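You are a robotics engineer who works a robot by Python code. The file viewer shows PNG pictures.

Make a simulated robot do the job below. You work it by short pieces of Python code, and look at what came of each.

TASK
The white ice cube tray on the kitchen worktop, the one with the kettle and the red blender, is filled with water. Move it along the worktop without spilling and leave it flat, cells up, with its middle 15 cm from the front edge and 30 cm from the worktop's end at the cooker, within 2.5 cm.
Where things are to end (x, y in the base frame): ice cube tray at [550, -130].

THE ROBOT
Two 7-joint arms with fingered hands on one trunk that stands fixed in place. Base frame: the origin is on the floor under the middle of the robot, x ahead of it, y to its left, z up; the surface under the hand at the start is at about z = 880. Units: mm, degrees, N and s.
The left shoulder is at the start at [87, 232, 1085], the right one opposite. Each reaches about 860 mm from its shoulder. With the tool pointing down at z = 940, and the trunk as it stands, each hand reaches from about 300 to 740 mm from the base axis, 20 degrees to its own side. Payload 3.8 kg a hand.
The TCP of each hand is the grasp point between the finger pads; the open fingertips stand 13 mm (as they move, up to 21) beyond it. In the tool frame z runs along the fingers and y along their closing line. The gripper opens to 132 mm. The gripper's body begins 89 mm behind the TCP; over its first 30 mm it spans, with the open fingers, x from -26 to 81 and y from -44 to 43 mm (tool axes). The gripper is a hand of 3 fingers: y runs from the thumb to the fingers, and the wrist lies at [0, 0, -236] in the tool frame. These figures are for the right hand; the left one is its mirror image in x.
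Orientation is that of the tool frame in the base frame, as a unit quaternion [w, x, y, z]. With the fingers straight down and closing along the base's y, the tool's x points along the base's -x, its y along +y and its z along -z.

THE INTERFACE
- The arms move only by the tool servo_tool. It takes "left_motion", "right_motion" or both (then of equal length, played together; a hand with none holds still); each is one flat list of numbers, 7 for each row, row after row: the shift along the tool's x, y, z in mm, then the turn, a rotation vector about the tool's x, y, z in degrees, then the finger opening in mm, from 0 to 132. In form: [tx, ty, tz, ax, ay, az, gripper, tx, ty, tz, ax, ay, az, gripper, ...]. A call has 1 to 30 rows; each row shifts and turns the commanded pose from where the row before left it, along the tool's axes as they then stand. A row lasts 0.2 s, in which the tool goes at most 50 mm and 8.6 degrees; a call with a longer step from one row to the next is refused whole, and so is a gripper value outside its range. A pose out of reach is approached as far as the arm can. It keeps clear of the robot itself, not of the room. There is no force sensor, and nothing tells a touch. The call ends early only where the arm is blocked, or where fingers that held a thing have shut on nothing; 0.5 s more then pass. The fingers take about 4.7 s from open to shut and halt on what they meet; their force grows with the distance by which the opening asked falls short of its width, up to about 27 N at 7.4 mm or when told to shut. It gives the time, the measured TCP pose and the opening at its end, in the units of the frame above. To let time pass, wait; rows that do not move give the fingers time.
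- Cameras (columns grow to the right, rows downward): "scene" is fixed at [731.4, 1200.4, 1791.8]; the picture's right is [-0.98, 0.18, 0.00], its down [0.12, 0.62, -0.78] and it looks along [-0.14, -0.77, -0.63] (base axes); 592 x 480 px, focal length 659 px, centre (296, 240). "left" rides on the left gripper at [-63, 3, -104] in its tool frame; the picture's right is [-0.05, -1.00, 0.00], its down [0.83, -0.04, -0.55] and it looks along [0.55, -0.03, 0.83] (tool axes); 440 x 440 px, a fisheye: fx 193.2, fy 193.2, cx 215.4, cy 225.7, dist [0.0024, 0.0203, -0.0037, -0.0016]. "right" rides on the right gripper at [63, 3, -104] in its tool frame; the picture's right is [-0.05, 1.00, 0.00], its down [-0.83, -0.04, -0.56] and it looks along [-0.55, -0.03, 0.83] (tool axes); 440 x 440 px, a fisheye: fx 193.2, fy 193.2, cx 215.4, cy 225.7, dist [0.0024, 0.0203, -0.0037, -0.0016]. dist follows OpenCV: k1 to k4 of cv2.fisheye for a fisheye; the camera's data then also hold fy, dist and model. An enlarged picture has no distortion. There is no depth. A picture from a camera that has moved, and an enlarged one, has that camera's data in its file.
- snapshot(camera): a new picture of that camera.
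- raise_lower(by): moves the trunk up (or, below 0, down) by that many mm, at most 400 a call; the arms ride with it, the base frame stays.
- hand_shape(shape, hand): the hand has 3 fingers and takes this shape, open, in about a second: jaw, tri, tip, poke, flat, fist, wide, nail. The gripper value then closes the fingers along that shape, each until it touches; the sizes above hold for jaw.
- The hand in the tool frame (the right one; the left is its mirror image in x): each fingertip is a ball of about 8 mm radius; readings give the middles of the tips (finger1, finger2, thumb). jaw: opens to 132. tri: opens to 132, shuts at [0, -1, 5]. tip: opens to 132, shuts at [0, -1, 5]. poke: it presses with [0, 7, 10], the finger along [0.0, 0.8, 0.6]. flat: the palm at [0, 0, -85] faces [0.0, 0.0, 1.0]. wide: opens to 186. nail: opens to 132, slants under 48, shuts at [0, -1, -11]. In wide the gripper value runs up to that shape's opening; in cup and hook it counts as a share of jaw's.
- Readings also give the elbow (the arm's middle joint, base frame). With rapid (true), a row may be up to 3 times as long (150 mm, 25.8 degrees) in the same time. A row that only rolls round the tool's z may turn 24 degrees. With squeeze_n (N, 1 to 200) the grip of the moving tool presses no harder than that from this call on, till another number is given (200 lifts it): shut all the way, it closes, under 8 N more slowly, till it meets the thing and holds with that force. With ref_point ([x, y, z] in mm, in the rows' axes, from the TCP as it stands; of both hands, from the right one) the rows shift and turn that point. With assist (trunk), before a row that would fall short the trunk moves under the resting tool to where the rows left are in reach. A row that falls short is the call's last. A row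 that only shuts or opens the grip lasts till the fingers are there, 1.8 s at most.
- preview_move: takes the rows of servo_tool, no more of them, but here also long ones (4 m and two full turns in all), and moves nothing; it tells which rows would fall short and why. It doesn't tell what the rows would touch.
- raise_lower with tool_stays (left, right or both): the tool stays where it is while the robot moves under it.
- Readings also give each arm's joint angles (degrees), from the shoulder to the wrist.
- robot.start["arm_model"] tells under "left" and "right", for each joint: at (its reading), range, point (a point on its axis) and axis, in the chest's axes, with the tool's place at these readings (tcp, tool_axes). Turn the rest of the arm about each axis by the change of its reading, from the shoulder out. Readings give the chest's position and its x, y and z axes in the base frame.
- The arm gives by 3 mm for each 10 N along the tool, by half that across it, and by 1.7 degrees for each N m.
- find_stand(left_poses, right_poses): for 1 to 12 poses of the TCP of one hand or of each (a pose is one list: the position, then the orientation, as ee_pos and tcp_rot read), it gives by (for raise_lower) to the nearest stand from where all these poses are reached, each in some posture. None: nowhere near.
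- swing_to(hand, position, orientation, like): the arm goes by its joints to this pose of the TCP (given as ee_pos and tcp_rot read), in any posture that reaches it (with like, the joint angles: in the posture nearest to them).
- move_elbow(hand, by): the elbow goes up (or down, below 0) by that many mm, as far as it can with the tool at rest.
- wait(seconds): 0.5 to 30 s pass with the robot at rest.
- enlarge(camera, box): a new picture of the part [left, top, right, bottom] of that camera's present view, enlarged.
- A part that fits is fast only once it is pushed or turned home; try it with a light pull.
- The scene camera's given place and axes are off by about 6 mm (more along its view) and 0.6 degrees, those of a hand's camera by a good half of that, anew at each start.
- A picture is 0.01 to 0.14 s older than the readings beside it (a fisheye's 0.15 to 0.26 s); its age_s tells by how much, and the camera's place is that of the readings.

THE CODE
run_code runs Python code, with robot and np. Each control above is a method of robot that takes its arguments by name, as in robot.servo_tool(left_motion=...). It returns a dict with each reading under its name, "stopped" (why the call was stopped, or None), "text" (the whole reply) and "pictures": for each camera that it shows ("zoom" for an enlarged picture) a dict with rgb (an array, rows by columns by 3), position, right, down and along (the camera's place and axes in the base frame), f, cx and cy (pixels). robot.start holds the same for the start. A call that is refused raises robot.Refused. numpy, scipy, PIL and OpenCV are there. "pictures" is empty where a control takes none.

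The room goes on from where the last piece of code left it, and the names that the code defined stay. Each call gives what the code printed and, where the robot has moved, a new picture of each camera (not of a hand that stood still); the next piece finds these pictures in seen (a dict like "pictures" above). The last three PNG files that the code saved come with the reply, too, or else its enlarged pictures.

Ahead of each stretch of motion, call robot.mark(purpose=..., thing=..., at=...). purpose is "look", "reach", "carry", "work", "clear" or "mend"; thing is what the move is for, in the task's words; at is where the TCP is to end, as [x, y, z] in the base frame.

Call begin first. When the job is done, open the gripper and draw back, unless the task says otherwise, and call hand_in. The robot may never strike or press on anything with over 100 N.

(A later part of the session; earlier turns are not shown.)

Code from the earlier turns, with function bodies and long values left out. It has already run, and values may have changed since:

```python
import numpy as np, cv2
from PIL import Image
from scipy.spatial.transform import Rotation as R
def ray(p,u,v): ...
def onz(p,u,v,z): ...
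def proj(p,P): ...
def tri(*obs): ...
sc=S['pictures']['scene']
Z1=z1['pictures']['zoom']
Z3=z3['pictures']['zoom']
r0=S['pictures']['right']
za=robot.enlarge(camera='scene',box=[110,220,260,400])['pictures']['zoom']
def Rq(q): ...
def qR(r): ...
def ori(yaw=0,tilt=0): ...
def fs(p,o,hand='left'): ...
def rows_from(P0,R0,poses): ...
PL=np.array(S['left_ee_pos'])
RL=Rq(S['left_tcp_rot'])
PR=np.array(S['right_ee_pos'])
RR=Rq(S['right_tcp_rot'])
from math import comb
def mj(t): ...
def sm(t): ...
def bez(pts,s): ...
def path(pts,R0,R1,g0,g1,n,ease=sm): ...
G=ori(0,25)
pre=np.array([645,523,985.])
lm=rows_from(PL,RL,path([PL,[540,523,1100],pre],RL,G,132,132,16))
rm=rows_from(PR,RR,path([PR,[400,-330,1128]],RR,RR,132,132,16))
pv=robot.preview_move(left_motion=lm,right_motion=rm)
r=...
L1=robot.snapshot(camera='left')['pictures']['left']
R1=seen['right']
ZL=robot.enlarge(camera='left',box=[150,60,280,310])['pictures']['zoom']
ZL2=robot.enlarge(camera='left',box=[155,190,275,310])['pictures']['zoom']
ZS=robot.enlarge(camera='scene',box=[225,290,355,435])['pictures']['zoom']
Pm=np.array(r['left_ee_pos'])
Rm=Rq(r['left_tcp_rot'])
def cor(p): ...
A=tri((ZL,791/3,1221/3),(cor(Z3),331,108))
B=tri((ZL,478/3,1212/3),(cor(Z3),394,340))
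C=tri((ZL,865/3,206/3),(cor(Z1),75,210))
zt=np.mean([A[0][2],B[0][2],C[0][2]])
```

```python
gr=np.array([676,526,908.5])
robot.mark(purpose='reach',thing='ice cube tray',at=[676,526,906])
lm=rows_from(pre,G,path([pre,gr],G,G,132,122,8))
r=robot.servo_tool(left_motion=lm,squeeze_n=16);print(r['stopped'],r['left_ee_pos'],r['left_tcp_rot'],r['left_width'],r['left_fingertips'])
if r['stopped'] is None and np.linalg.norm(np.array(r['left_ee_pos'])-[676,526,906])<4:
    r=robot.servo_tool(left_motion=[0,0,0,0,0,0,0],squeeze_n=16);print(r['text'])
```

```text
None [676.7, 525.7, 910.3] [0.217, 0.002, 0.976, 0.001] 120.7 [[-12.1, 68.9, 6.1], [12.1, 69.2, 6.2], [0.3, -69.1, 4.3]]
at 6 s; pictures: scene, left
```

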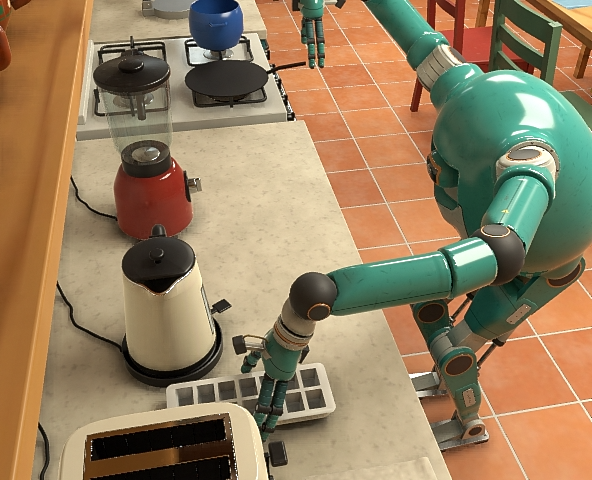

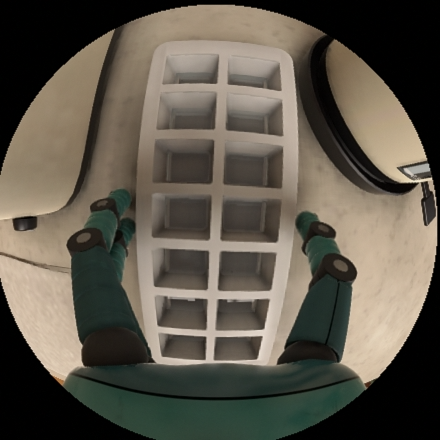

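```python
s=robot.snapshot(camera='left');L2=s['pictures']['left'];print(s['text'],L2['position'])
ZM=robot.enlarge(camera='left',box=[120,110,320,310])['pictures']['zoom']
Image.fromarray(ZM['rgb']).resize((1320,1320),Image.BICUBIC).save('a.png')
def ortho(p,z,x0=530,x1=830,y0=450,y1=600,s=4):
    xs=np.arange(x1,x0,-1/s);ys=np.arange(y1,y0,-1/s);X,Y=np.meshgrid(xs,ys,indexing='ij')
    q=np.stack([X,Y,np.full_like(X,z)],-1)-p['position']
    x,y,zz=q@p['right'],q@p['down'],q@p['along']
    if p.get('model')=='fisheye':
        rr=np.hypot(x,y);t=np.arctan2(rr,zz);k=p['dist'];td=t*(1+k[0]*t**2+k[1]*t**4+k[2]*t**6+k[3]*t**8)
        u=p['cx']+p['f']*td*x/rr;v=p['cy']+p['f']*td*y/rr
    else: u=p['cx']+p['f']*x/zz;v=p['cy']+p['f']*y/zz
    return cv2.remap(np.ascontiguousarray(p['rgb']),u.astype('f4'),v.astype('f4'),cv2.INTER_CUBIC)
def hp(im):
    g=cv2.cvtColor(im,cv2.COLOR_RGB2GRAY).astype('f4');g=cv2.GaussianBlur(g,(0,0),3)-cv2.GaussianBlur(g,(0,0),10);return g
for z in range(902,922,2):
    a=hp(ortho(L1,z,590,805,470,582));b=hp(ortho(L2,z,590,805,470,582))
    m=cv2.matchTemplate(a,b[16:-16,16:-16],cv2.TM_CCOEFF_NORMED);print(z,round(float(m.max()),3),np.unravel_index(m.argmax(),m.shape))
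Image.fromarray(np.hstack([ortho(L1,910),ortho(L2,910)])).save('b.png')
```

```text
taken [ 689.7  529.2 1027.2]
902 0.636 (np.int64(10), np.int64(14))
904 0.719 (np.int64(12), np.int64(14))
906 0.793 (np.int64(13), np.int64(14))
908 0.848 (np.int64(14), np.int64(15))
910 0.88 (np.int64(16), np.int64(15))
912 0.872 (np.int64(17), np.int64(16))
914 0.825 (np.int64(19), np.int64(16))
916 0.746 (np.int64(21), np.int64(17))
918 0.66 (np.int64(24), np.int64(17))
920 0.587 (np.int64(29), np.int64(18))
at 6 s; pictures: a.png, b.png
```

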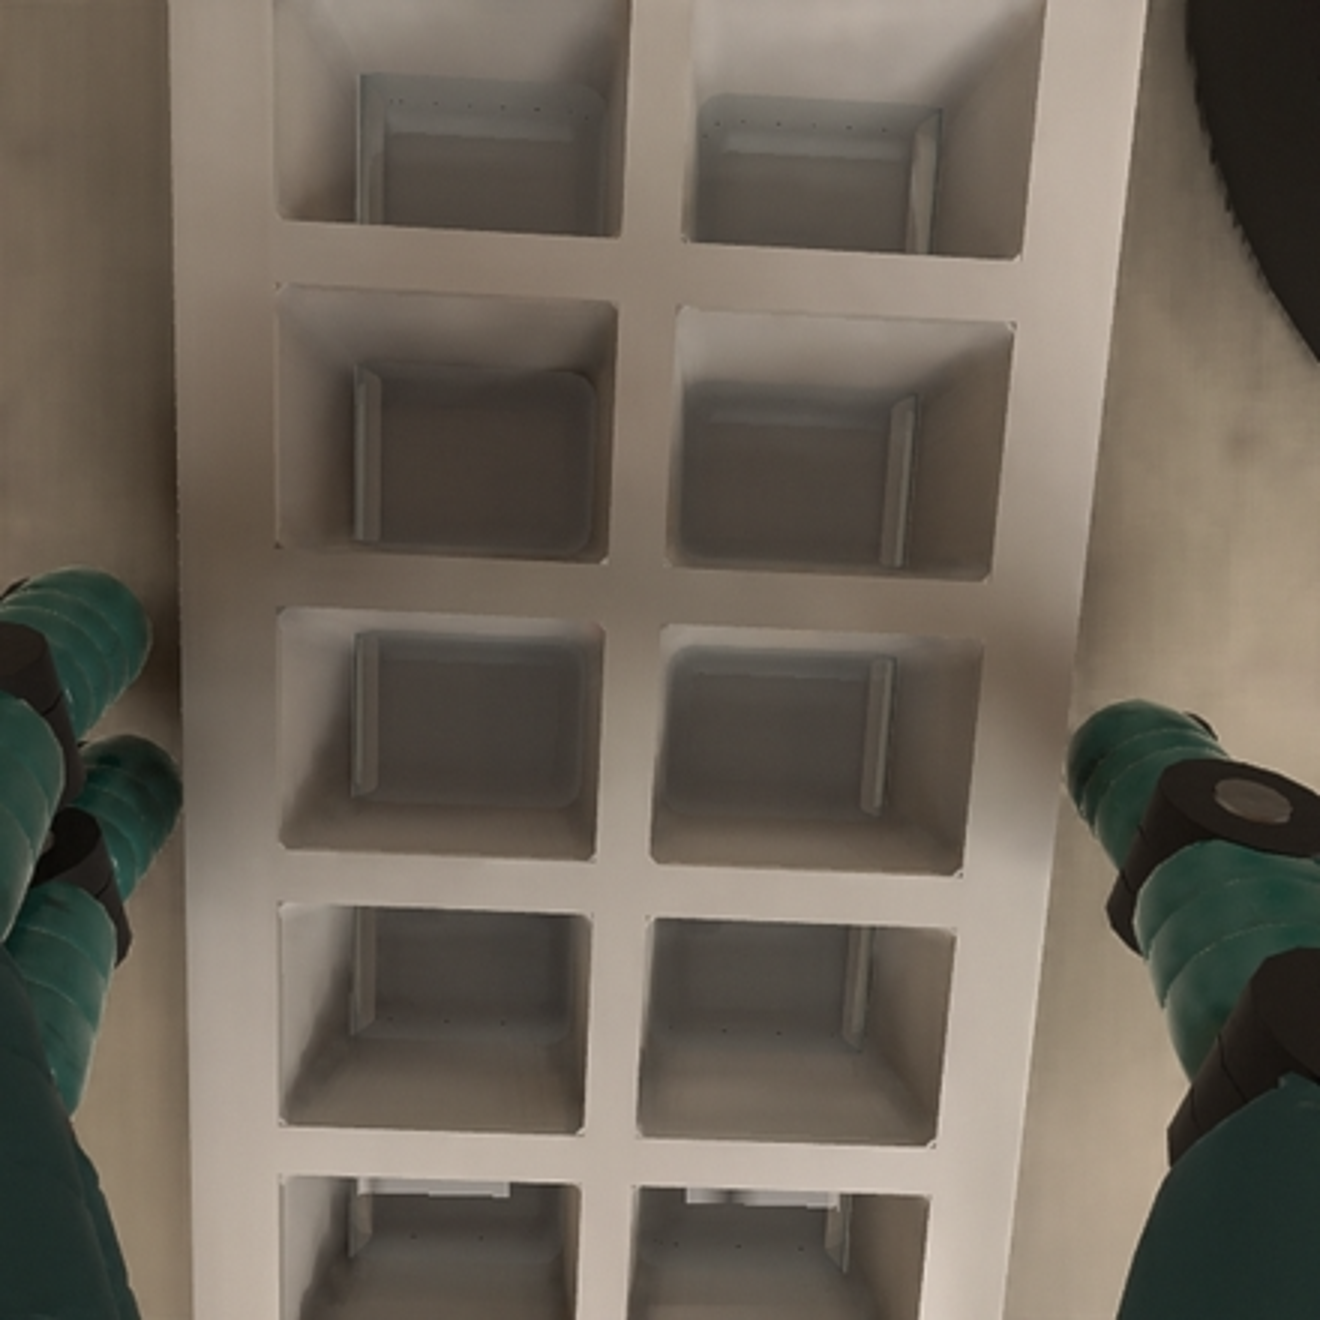

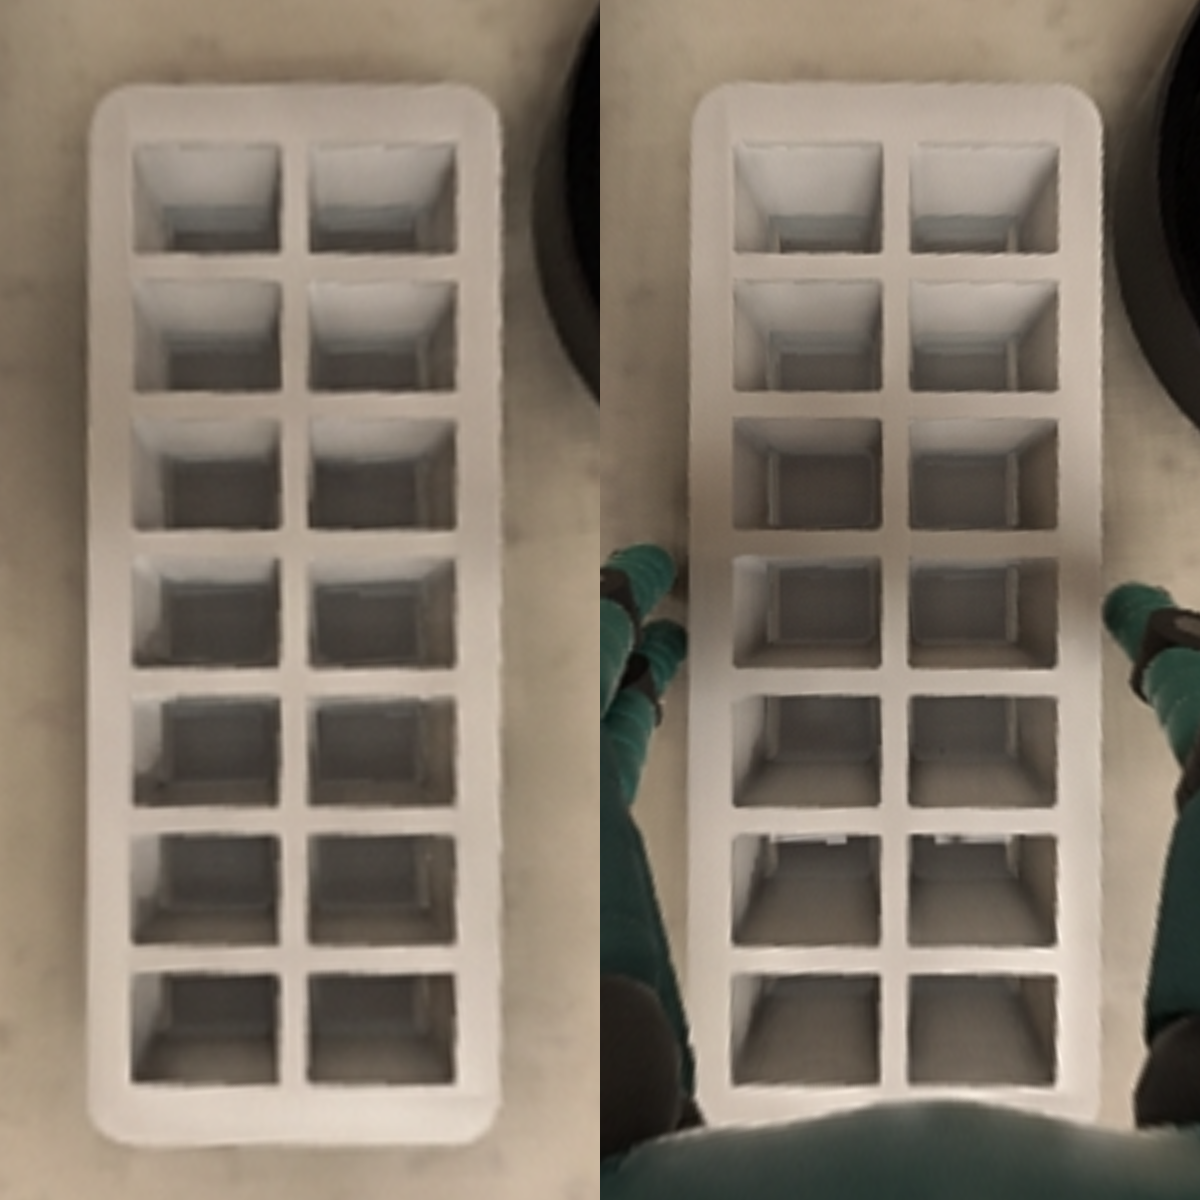

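```python
gr2=np.array([676,526,904.])
lm=rows_from(gr,G,[((gr+gr2)/2,G,117),(gr2,G,112),(gr2,G,0)])
r=robot.servo_tool(left_motion=lm,squeeze_n=16);print(r['text'])
L3=robot.snapshot(camera='left')['pictures']['left'];print(L3['position'])
Image.fromarray(np.hstack([ortho(L2,910),ortho(L3,910)])).save('b.png')
Image.fromarray(robot.enlarge(camera='scene',box=[220,340,345,440])['pictures']['zoom']['rgb']).save('c.png')
```

```text
time_s: 8.3
left_ee_pos: [675.7, 526.9, 904.6]
left_tcp_rot: [0.216, 0.003, 0.976, 0.002]
left_width: 97.3
left_shape: jaw
left_fingertips: [[-12.1, 57.3, 7.0], [12.3, 52.9, 4.6], [0.3, -56.1, 3.6]]
left_joint angles: [107.1, 83.9, -82.5, 58.9, -77.0, 62.5, -91.2]
left_elbow: [276.6, 492.8, 1121.8]
right_ee_pos: [402.7, -328.3, 1126.5]
right_tcp_rot: [0.0, 0.001, 1.0, 0.0]
right_width: 131.8
right_shape: jaw
right_fingertips: [[12.3, 73.8, 4.6], [-11.5, 74.1, 4.5], [0.1, -74.8, 3.6]]
right_joint angles: [151.7, 95.4, -85.6, 103.7, 122.1, -115.1, -43.5]
right_elbow: [200.4, -504.2, 1225.4]
left joints allow a turn about the tool's z of: [80.0, -260.0]
trunk travel left (down, up): [-370.0, 111.0]
chest position: [41.9, 0.5, 1070.1]
chest axes: [[0.8896, 0.0, -0.4567], [0.0, 1.0, 0.0], [0.4567, 0.0, 0.8896]]
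[ 689.2  529.4 1023.2]
at 9 s; pictures: scene, left, b.png, c.png
```

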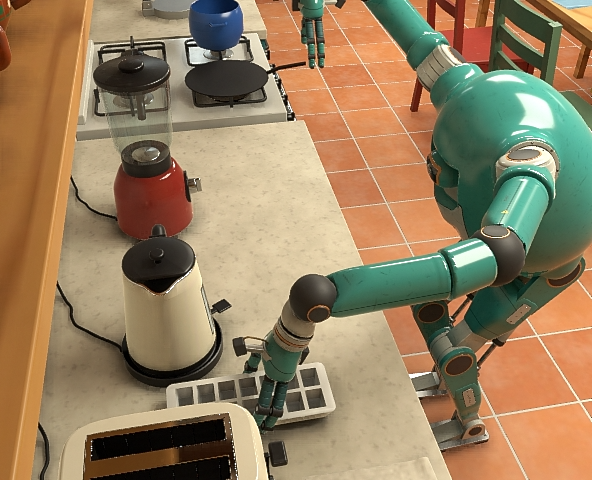

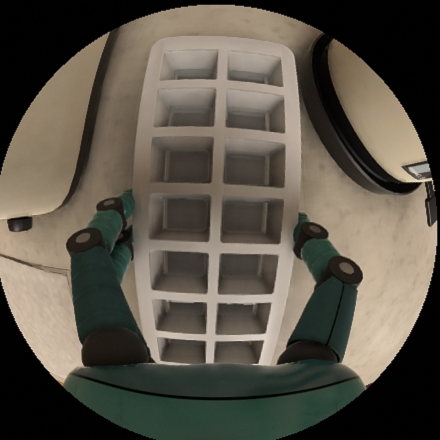

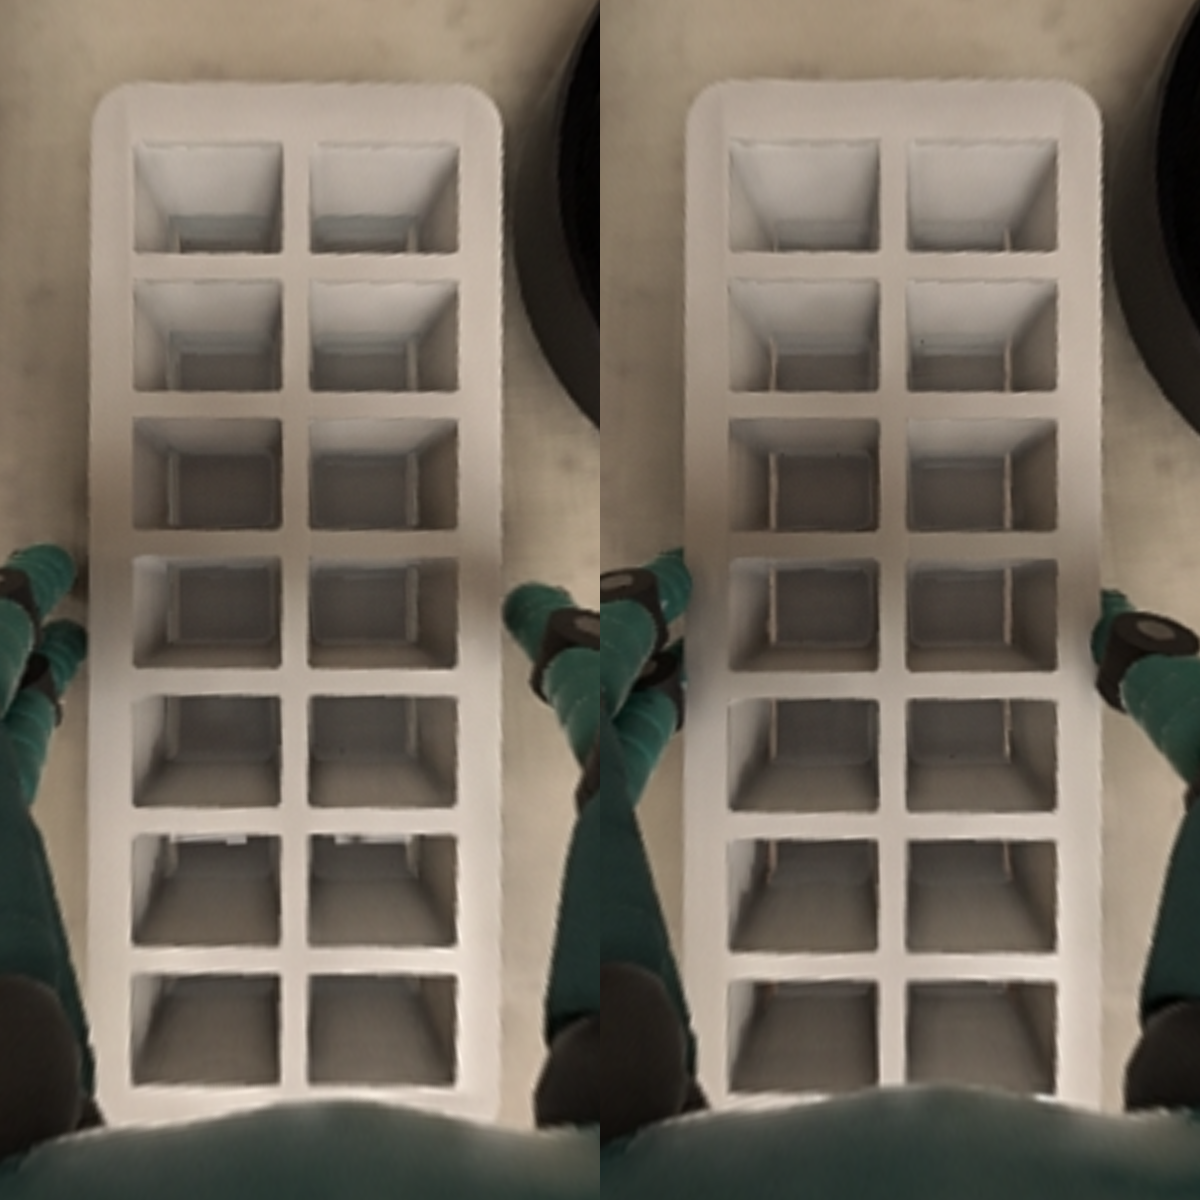

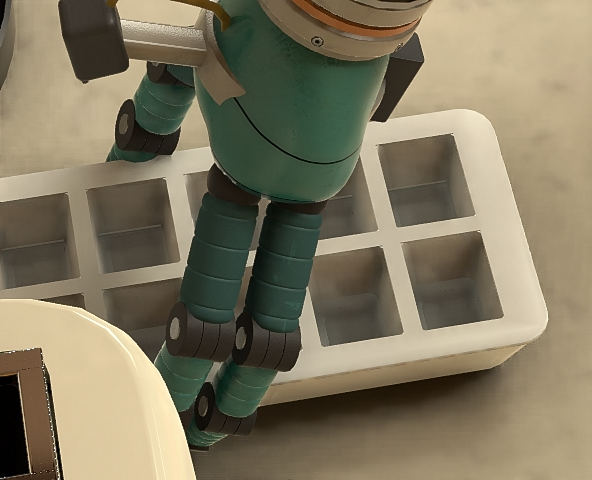

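```python
robot.mark(purpose='carry',thing='ice cube tray',at=[550,-130,904])
up=np.array([668,526,924.])
r=robot.servo_tool(left_motion=rows_from(gr2,G,path([gr2,[676,526,918],up],G,G,0,0,6)));print(r['stopped'],r['left_ee_pos'],r['left_tcp_rot'],r['left_width'],r['left_fingertips'])
L4=robot.snapshot(camera='left')['pictures']['left']
from scipy.optimize import minimize
def samp(p,W):
    q=W-p['position'];x,y,zz=q@p['right'],q@p['down'],q@p['along']
    rr=np.hypot(x,y);t=np.arctan2(rr,zz);k=p['dist'];td=t*(1+k[0]*t**2+k[1]*t**4+k[2]*t**6+k[3]*t**8)
    u=p['cx']+p['f']*td*x/rr;v=p['cy']+p['f']*td*y/rr
    g=cv2.remap(cv2.cvtColor(np.ascontiguousarray(p['rgb']),cv2.COLOR_RGB2GRAY).astype('f4'),u.astype('f4'),v.astype('f4'),cv2.INTER_LINEAR)
    g=cv2.GaussianBlur(g,(0,0),1)-cv2.GaussianBlur(g,(0,0),3);return (g-g.mean())/g.std()
X,Y=np.meshgrid(np.arange(-100,128,1.),np.arange(-46,47,1.),indexing='ij');Mdl=np.stack([X,Y,0*X],-1)
C0=np.array([676.3,526,910.]);T0=samp(L2,Mdl+C0)
def tray(p,c,yaw=0):
    f=lambda v:-(samp(p,Mdl@R.from_euler('xyz',v[3:],degrees=True).as_matrix().T+v[:3])*T0).mean()
    v0=np.array(list(c)+[0,0,yaw],float)
    o=minimize(f,v0,method='Nelder-Mead',options=dict(initial_simplex=np.vstack([v0,v0+np.diag([2,2,2,1.5,1.5,1])]),xatol=.02,fatol=1e-4))
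    return o.x,round(float(-o.fun),2)
print(tray(L3,C0+[0,0,2]),tray(L4,C0+[-8,0,21]))
```

```text
None [667.4, 524.9, 924.3] [0.217, 0.002, 0.976, 0.001] 96.9 [[-12.1, 57.3, 7.0], [12.3, 52.9, 4.6], [0.3, -56.1, 3.6]]
(array([675.9, 526.6, 911. ,  -0.2,   0.1,   0.1]), 0.97) (array([667.1, 526.3, 931.8,  -0.4,  -0.4,   0.2]), 0.97)
at 12 s; pictures: scene, left
```

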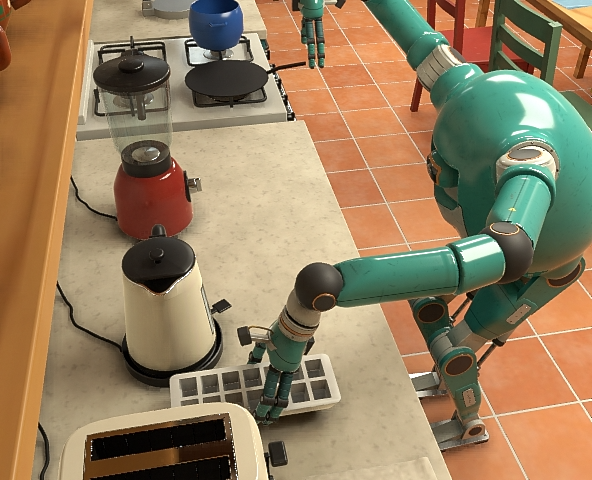

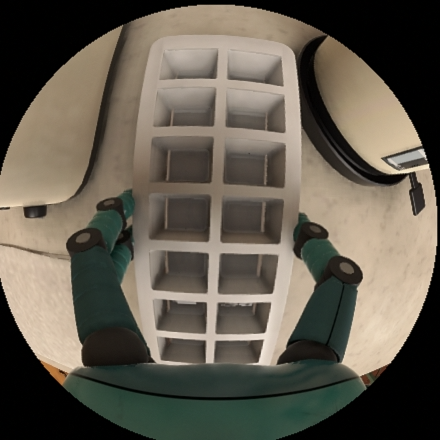

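```python
over=np.array([550,-130,920.])
pts=[up,[510,535,932],[490,540,934],[500,420,934],[520,60,932],over]
ss=np.linspace(0,1,2001);cur=np.array([bez(pts,s) for s in ss]);arc=np.r_[0,np.cumsum(np.linalg.norm(np.diff(cur,axis=0),axis=1))]
def clr(c,rad):
    d=np.maximum(np.abs(cur[:,:2]-c)-[134,53],0);return round(float(np.linalg.norm(d,axis=1).min()-rad),1)
cl=[clr([798,365],93),clr([700,300],20),clr([735,-26],23),clr([824,-30],95)];print(arc[-1],cl,cur[:,0].min())
t=np.linspace(0,1,3001);v=np.minimum(sm(np.clip(t/.25,0,1)),sm(np.clip((1-t)/.25,0,1)));d=np.cumsum(v);d=d/d[-1]*arc[-1]
ps=[(np.array([np.interp(d[i*100],arc,cur[:,k]) for k in range(3)]),G,0) for i in range(1,31)]
Pp=np.array([up]+[p[0] for p in ps]);print('vmax',np.linalg.norm(np.diff(Pp,axis=0),axis=1).max()/.2,'amax',np.linalg.norm(np.diff(Pp,2,axis=0),axis=1).max()/.04)
lm=rows_from(up,G,ps);pv=robot.preview_move(left_motion=lm);print(pv['text'])
if pv['text'].startswith('every row') and cl[0]>12 and min(cl[1:])>20:
    r=robot.servo_tool(left_motion=lm);print(r['text'])
    L5=robot.snapshot(camera='left')['pictures']['left'];print(tray(L5,np.array(r['left_ee_pos'])+[0,0,7]))
```

```text
786.4056830054532 [15.0, 32.8, 34.7, 50.4] 508.025505642401
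vmax 174.75657138135762 amax 463.04767013510207
every row is in reach
left fingertips at the last pose, as now bent (base frame): [[564.0, -73.0, 918.0], [541.0, -77.0, 910.0], [552.0, -186.0, 916.0]]
time_s: 18.8
left_ee_pos: [552.0, -131.0, 918.5]
left_tcp_rot: [0.216, 0.002, 0.976, -0.001]
left_width: 96.9
left_shape: jaw
left_fingertips: [[-12.1, 57.3, 7.0], [12.3, 52.9, 4.6], [0.3, -56.1, 3.6]]
left_joint angles: [128.9, 21.1, -80.1, 79.3, -103.1, 85.6, -3.0]
left_elbow: [399.3, 164.5, 1143.6]
right_ee_pos: [402.8, -328.5, 1126.4]
right_tcp_rot: [0.0, 0.001, 1.0, 0.0]
right_width: 131.8
right_shape: jaw
right_fingertips: [[12.3, 73.8, 4.6], [-11.5, 74.1, 4.5], [0.1, -74.8, 3.6]]
right_joint angles: [151.8, 95.3, -85.5, 103.6, 122.1, -115.3, -43.5]
right_elbow: [204.0, -502.6, 1224.8]
left joints allow a turn about the tool's z of: [170.0, -180.0]
trunk travel left (down, up): [-370.0, 111.0]
chest position: [41.9, -0.6, 1068.5]
chest axes: [[0.8889, 0.0001, -0.4581], [0.0, 1.0, 0.0002], [0.4581, -0.0002, 0.8889]]
(array([ 551.8, -130.5,  927.7,   -0.5,   -0. ,    0.2]), 0.92)
at 20 s; pictures: scene, left
```

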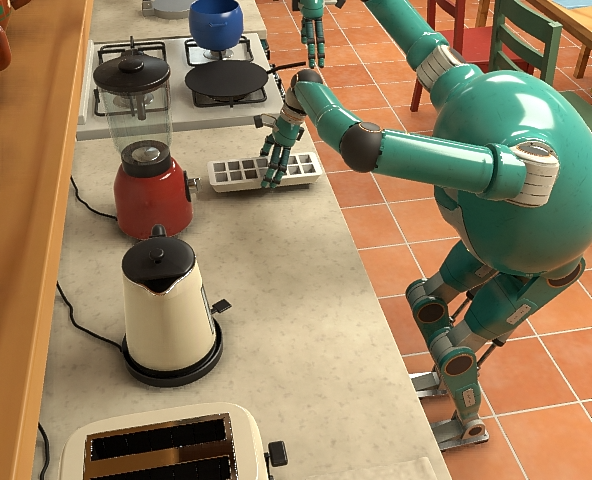

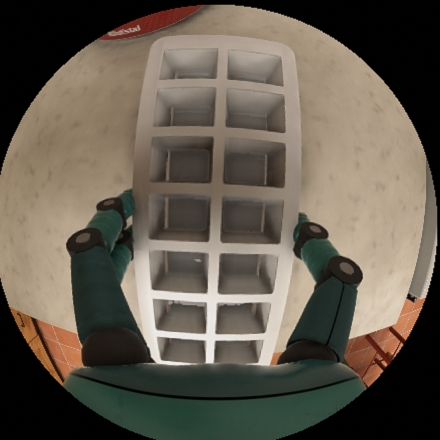

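```python
dn=np.array([549.5,-130,902.5])
r=robot.servo_tool(left_motion=rows_from(over,G,path([over,dn],G,G,0,0,6)));print(r['stopped'],r['left_ee_pos'],r['left_tcp_rot'],r['left_width'])
L6=robot.snapshot(camera='left')['pictures']['left'];print(tray(L6,np.array(r['left_ee_pos'])+[0,0,7]))
```

```text
None [550.2, -130.7, 904.1] [0.217, 0.003, 0.976, -0.001] 96.8
(array([ 550.6, -129.7,  912.5,   -0. ,   -0. ,    0.1]), 0.93)
at 23 s; pictures: scene, left
```

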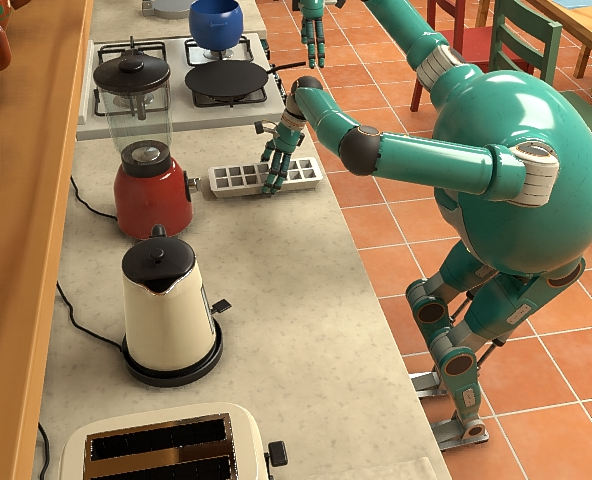

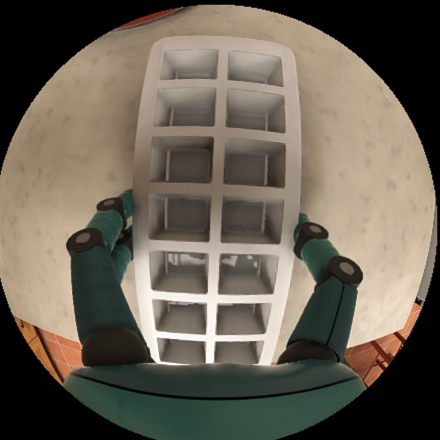

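```python
dn2=dn-[0,0,1.5];end=np.array([495,-90,1030.])
robot.mark(purpose='clear',thing='ice cube tray',at=[495,-90,1030])
pv=robot.preview_move(left_motion=rows_from(dn,G,path([dn2,[535,-130,985],end],G,G,128,128,9)));print(pv['text'])
r=robot.servo_tool(left_motion=rows_from(dn,G,[(dn2,G,0),(dn2,G,128)]));print(r['stopped'],r['left_ee_pos'],r['left_width'],r['left_fingertips'])
if r['left_width']>120 and pv['text'].startswith('every row'):
    r=robot.servo_tool(left_motion=rows_from(dn2,G,path([dn2,[535,-130,985],end],G,G,128,128,9)));print(r['stopped'],r['left_ee_pos'],r['left_width'])
L7=robot.snapshot(camera='left')['pictures']['left'];print(tray(L7,[550,-130,911]))
ZF=robot.enlarge(camera='scene',box=[180,100,350,230])['pictures']['zoom']
ZG=robot.enlarge(camera='scene',box=[100,190,440,470])['pictures']['zoom']
ZH=robot.enlarge(camera='left',box=[170,70,320,240])['pictures']['zoom']
```

```text
every row is in reach
left fingertips at the last pose, as now bent (base frame): [[509.0, -33.0, 1028.0], [486.0, -37.0, 1020.0], [497.0, -146.0, 1026.0]]
None [549.1, -130.2, 901.1] 127.6 [[-11.5, 71.3, 6.3], [11.9, 72.0, 5.0], [0.0, -72.5, 3.4]]
None [494.9, -90.6, 1030.0] 127.6
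(array([ 549.3, -128.3,  911.7,   -0. ,    0.2,    0.2]), 0.82)
at 27 s; pictures: scene, left, 098_zoom.png, 099_zoom.png, 100_zoom.png
```

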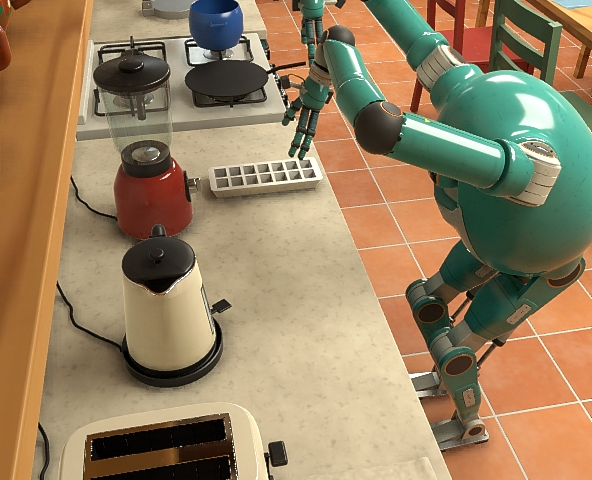

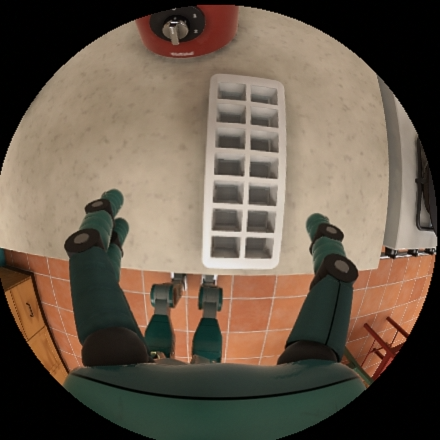

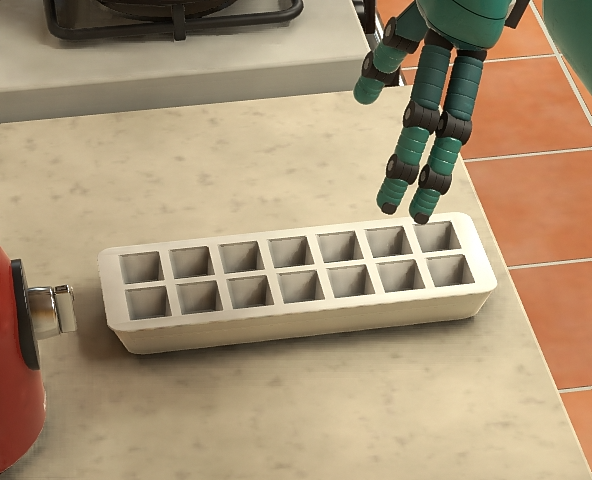

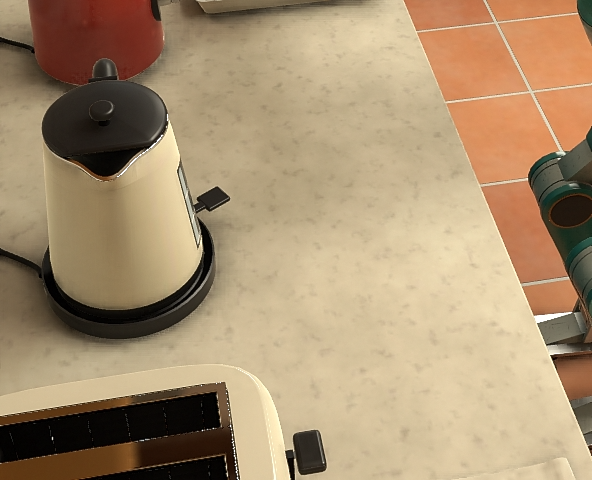

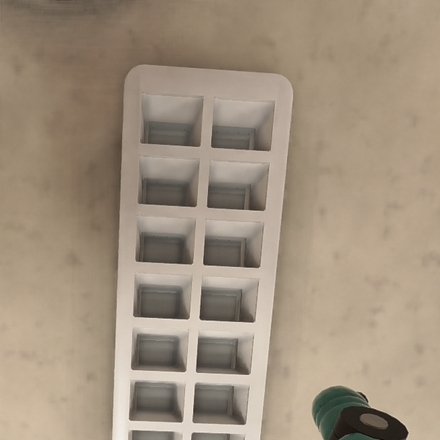

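```python
print('front',[onz(L7,*uv,880) for uv in [(160,271),(290,276),(375,269)]],'end',[onz(L7,*uv,880) for uv in [(387,200),(384,130),(380,262)]])
c=np.mean([onz(ZF,*uv,910) for uv in [(118,255),(130,320),(451,221),(476,283)]],0);k=onz(ZF,420,86,880)
print('scene: middle',c,'corner',k,c-k)
```

```text
front [array([394.4, -12.6, 880. ]), array([ 390.9, -216.6,  880. ]), array([ 392.8, -417.3,  880. ])] end [array([ 531. , -422.1,  880. ]), array([ 670.8, -415.9,  880. ]), array([ 407., -429.,  880.])]
scene: middle [ 557.4 -143.   910. ] corner [ 411.5 -439.   880. ] [145.9 296.   30. ]
at 27 s; pictures: none, as the robot has not moved
```

Request:
hand_in()

```text
Handed in.
```

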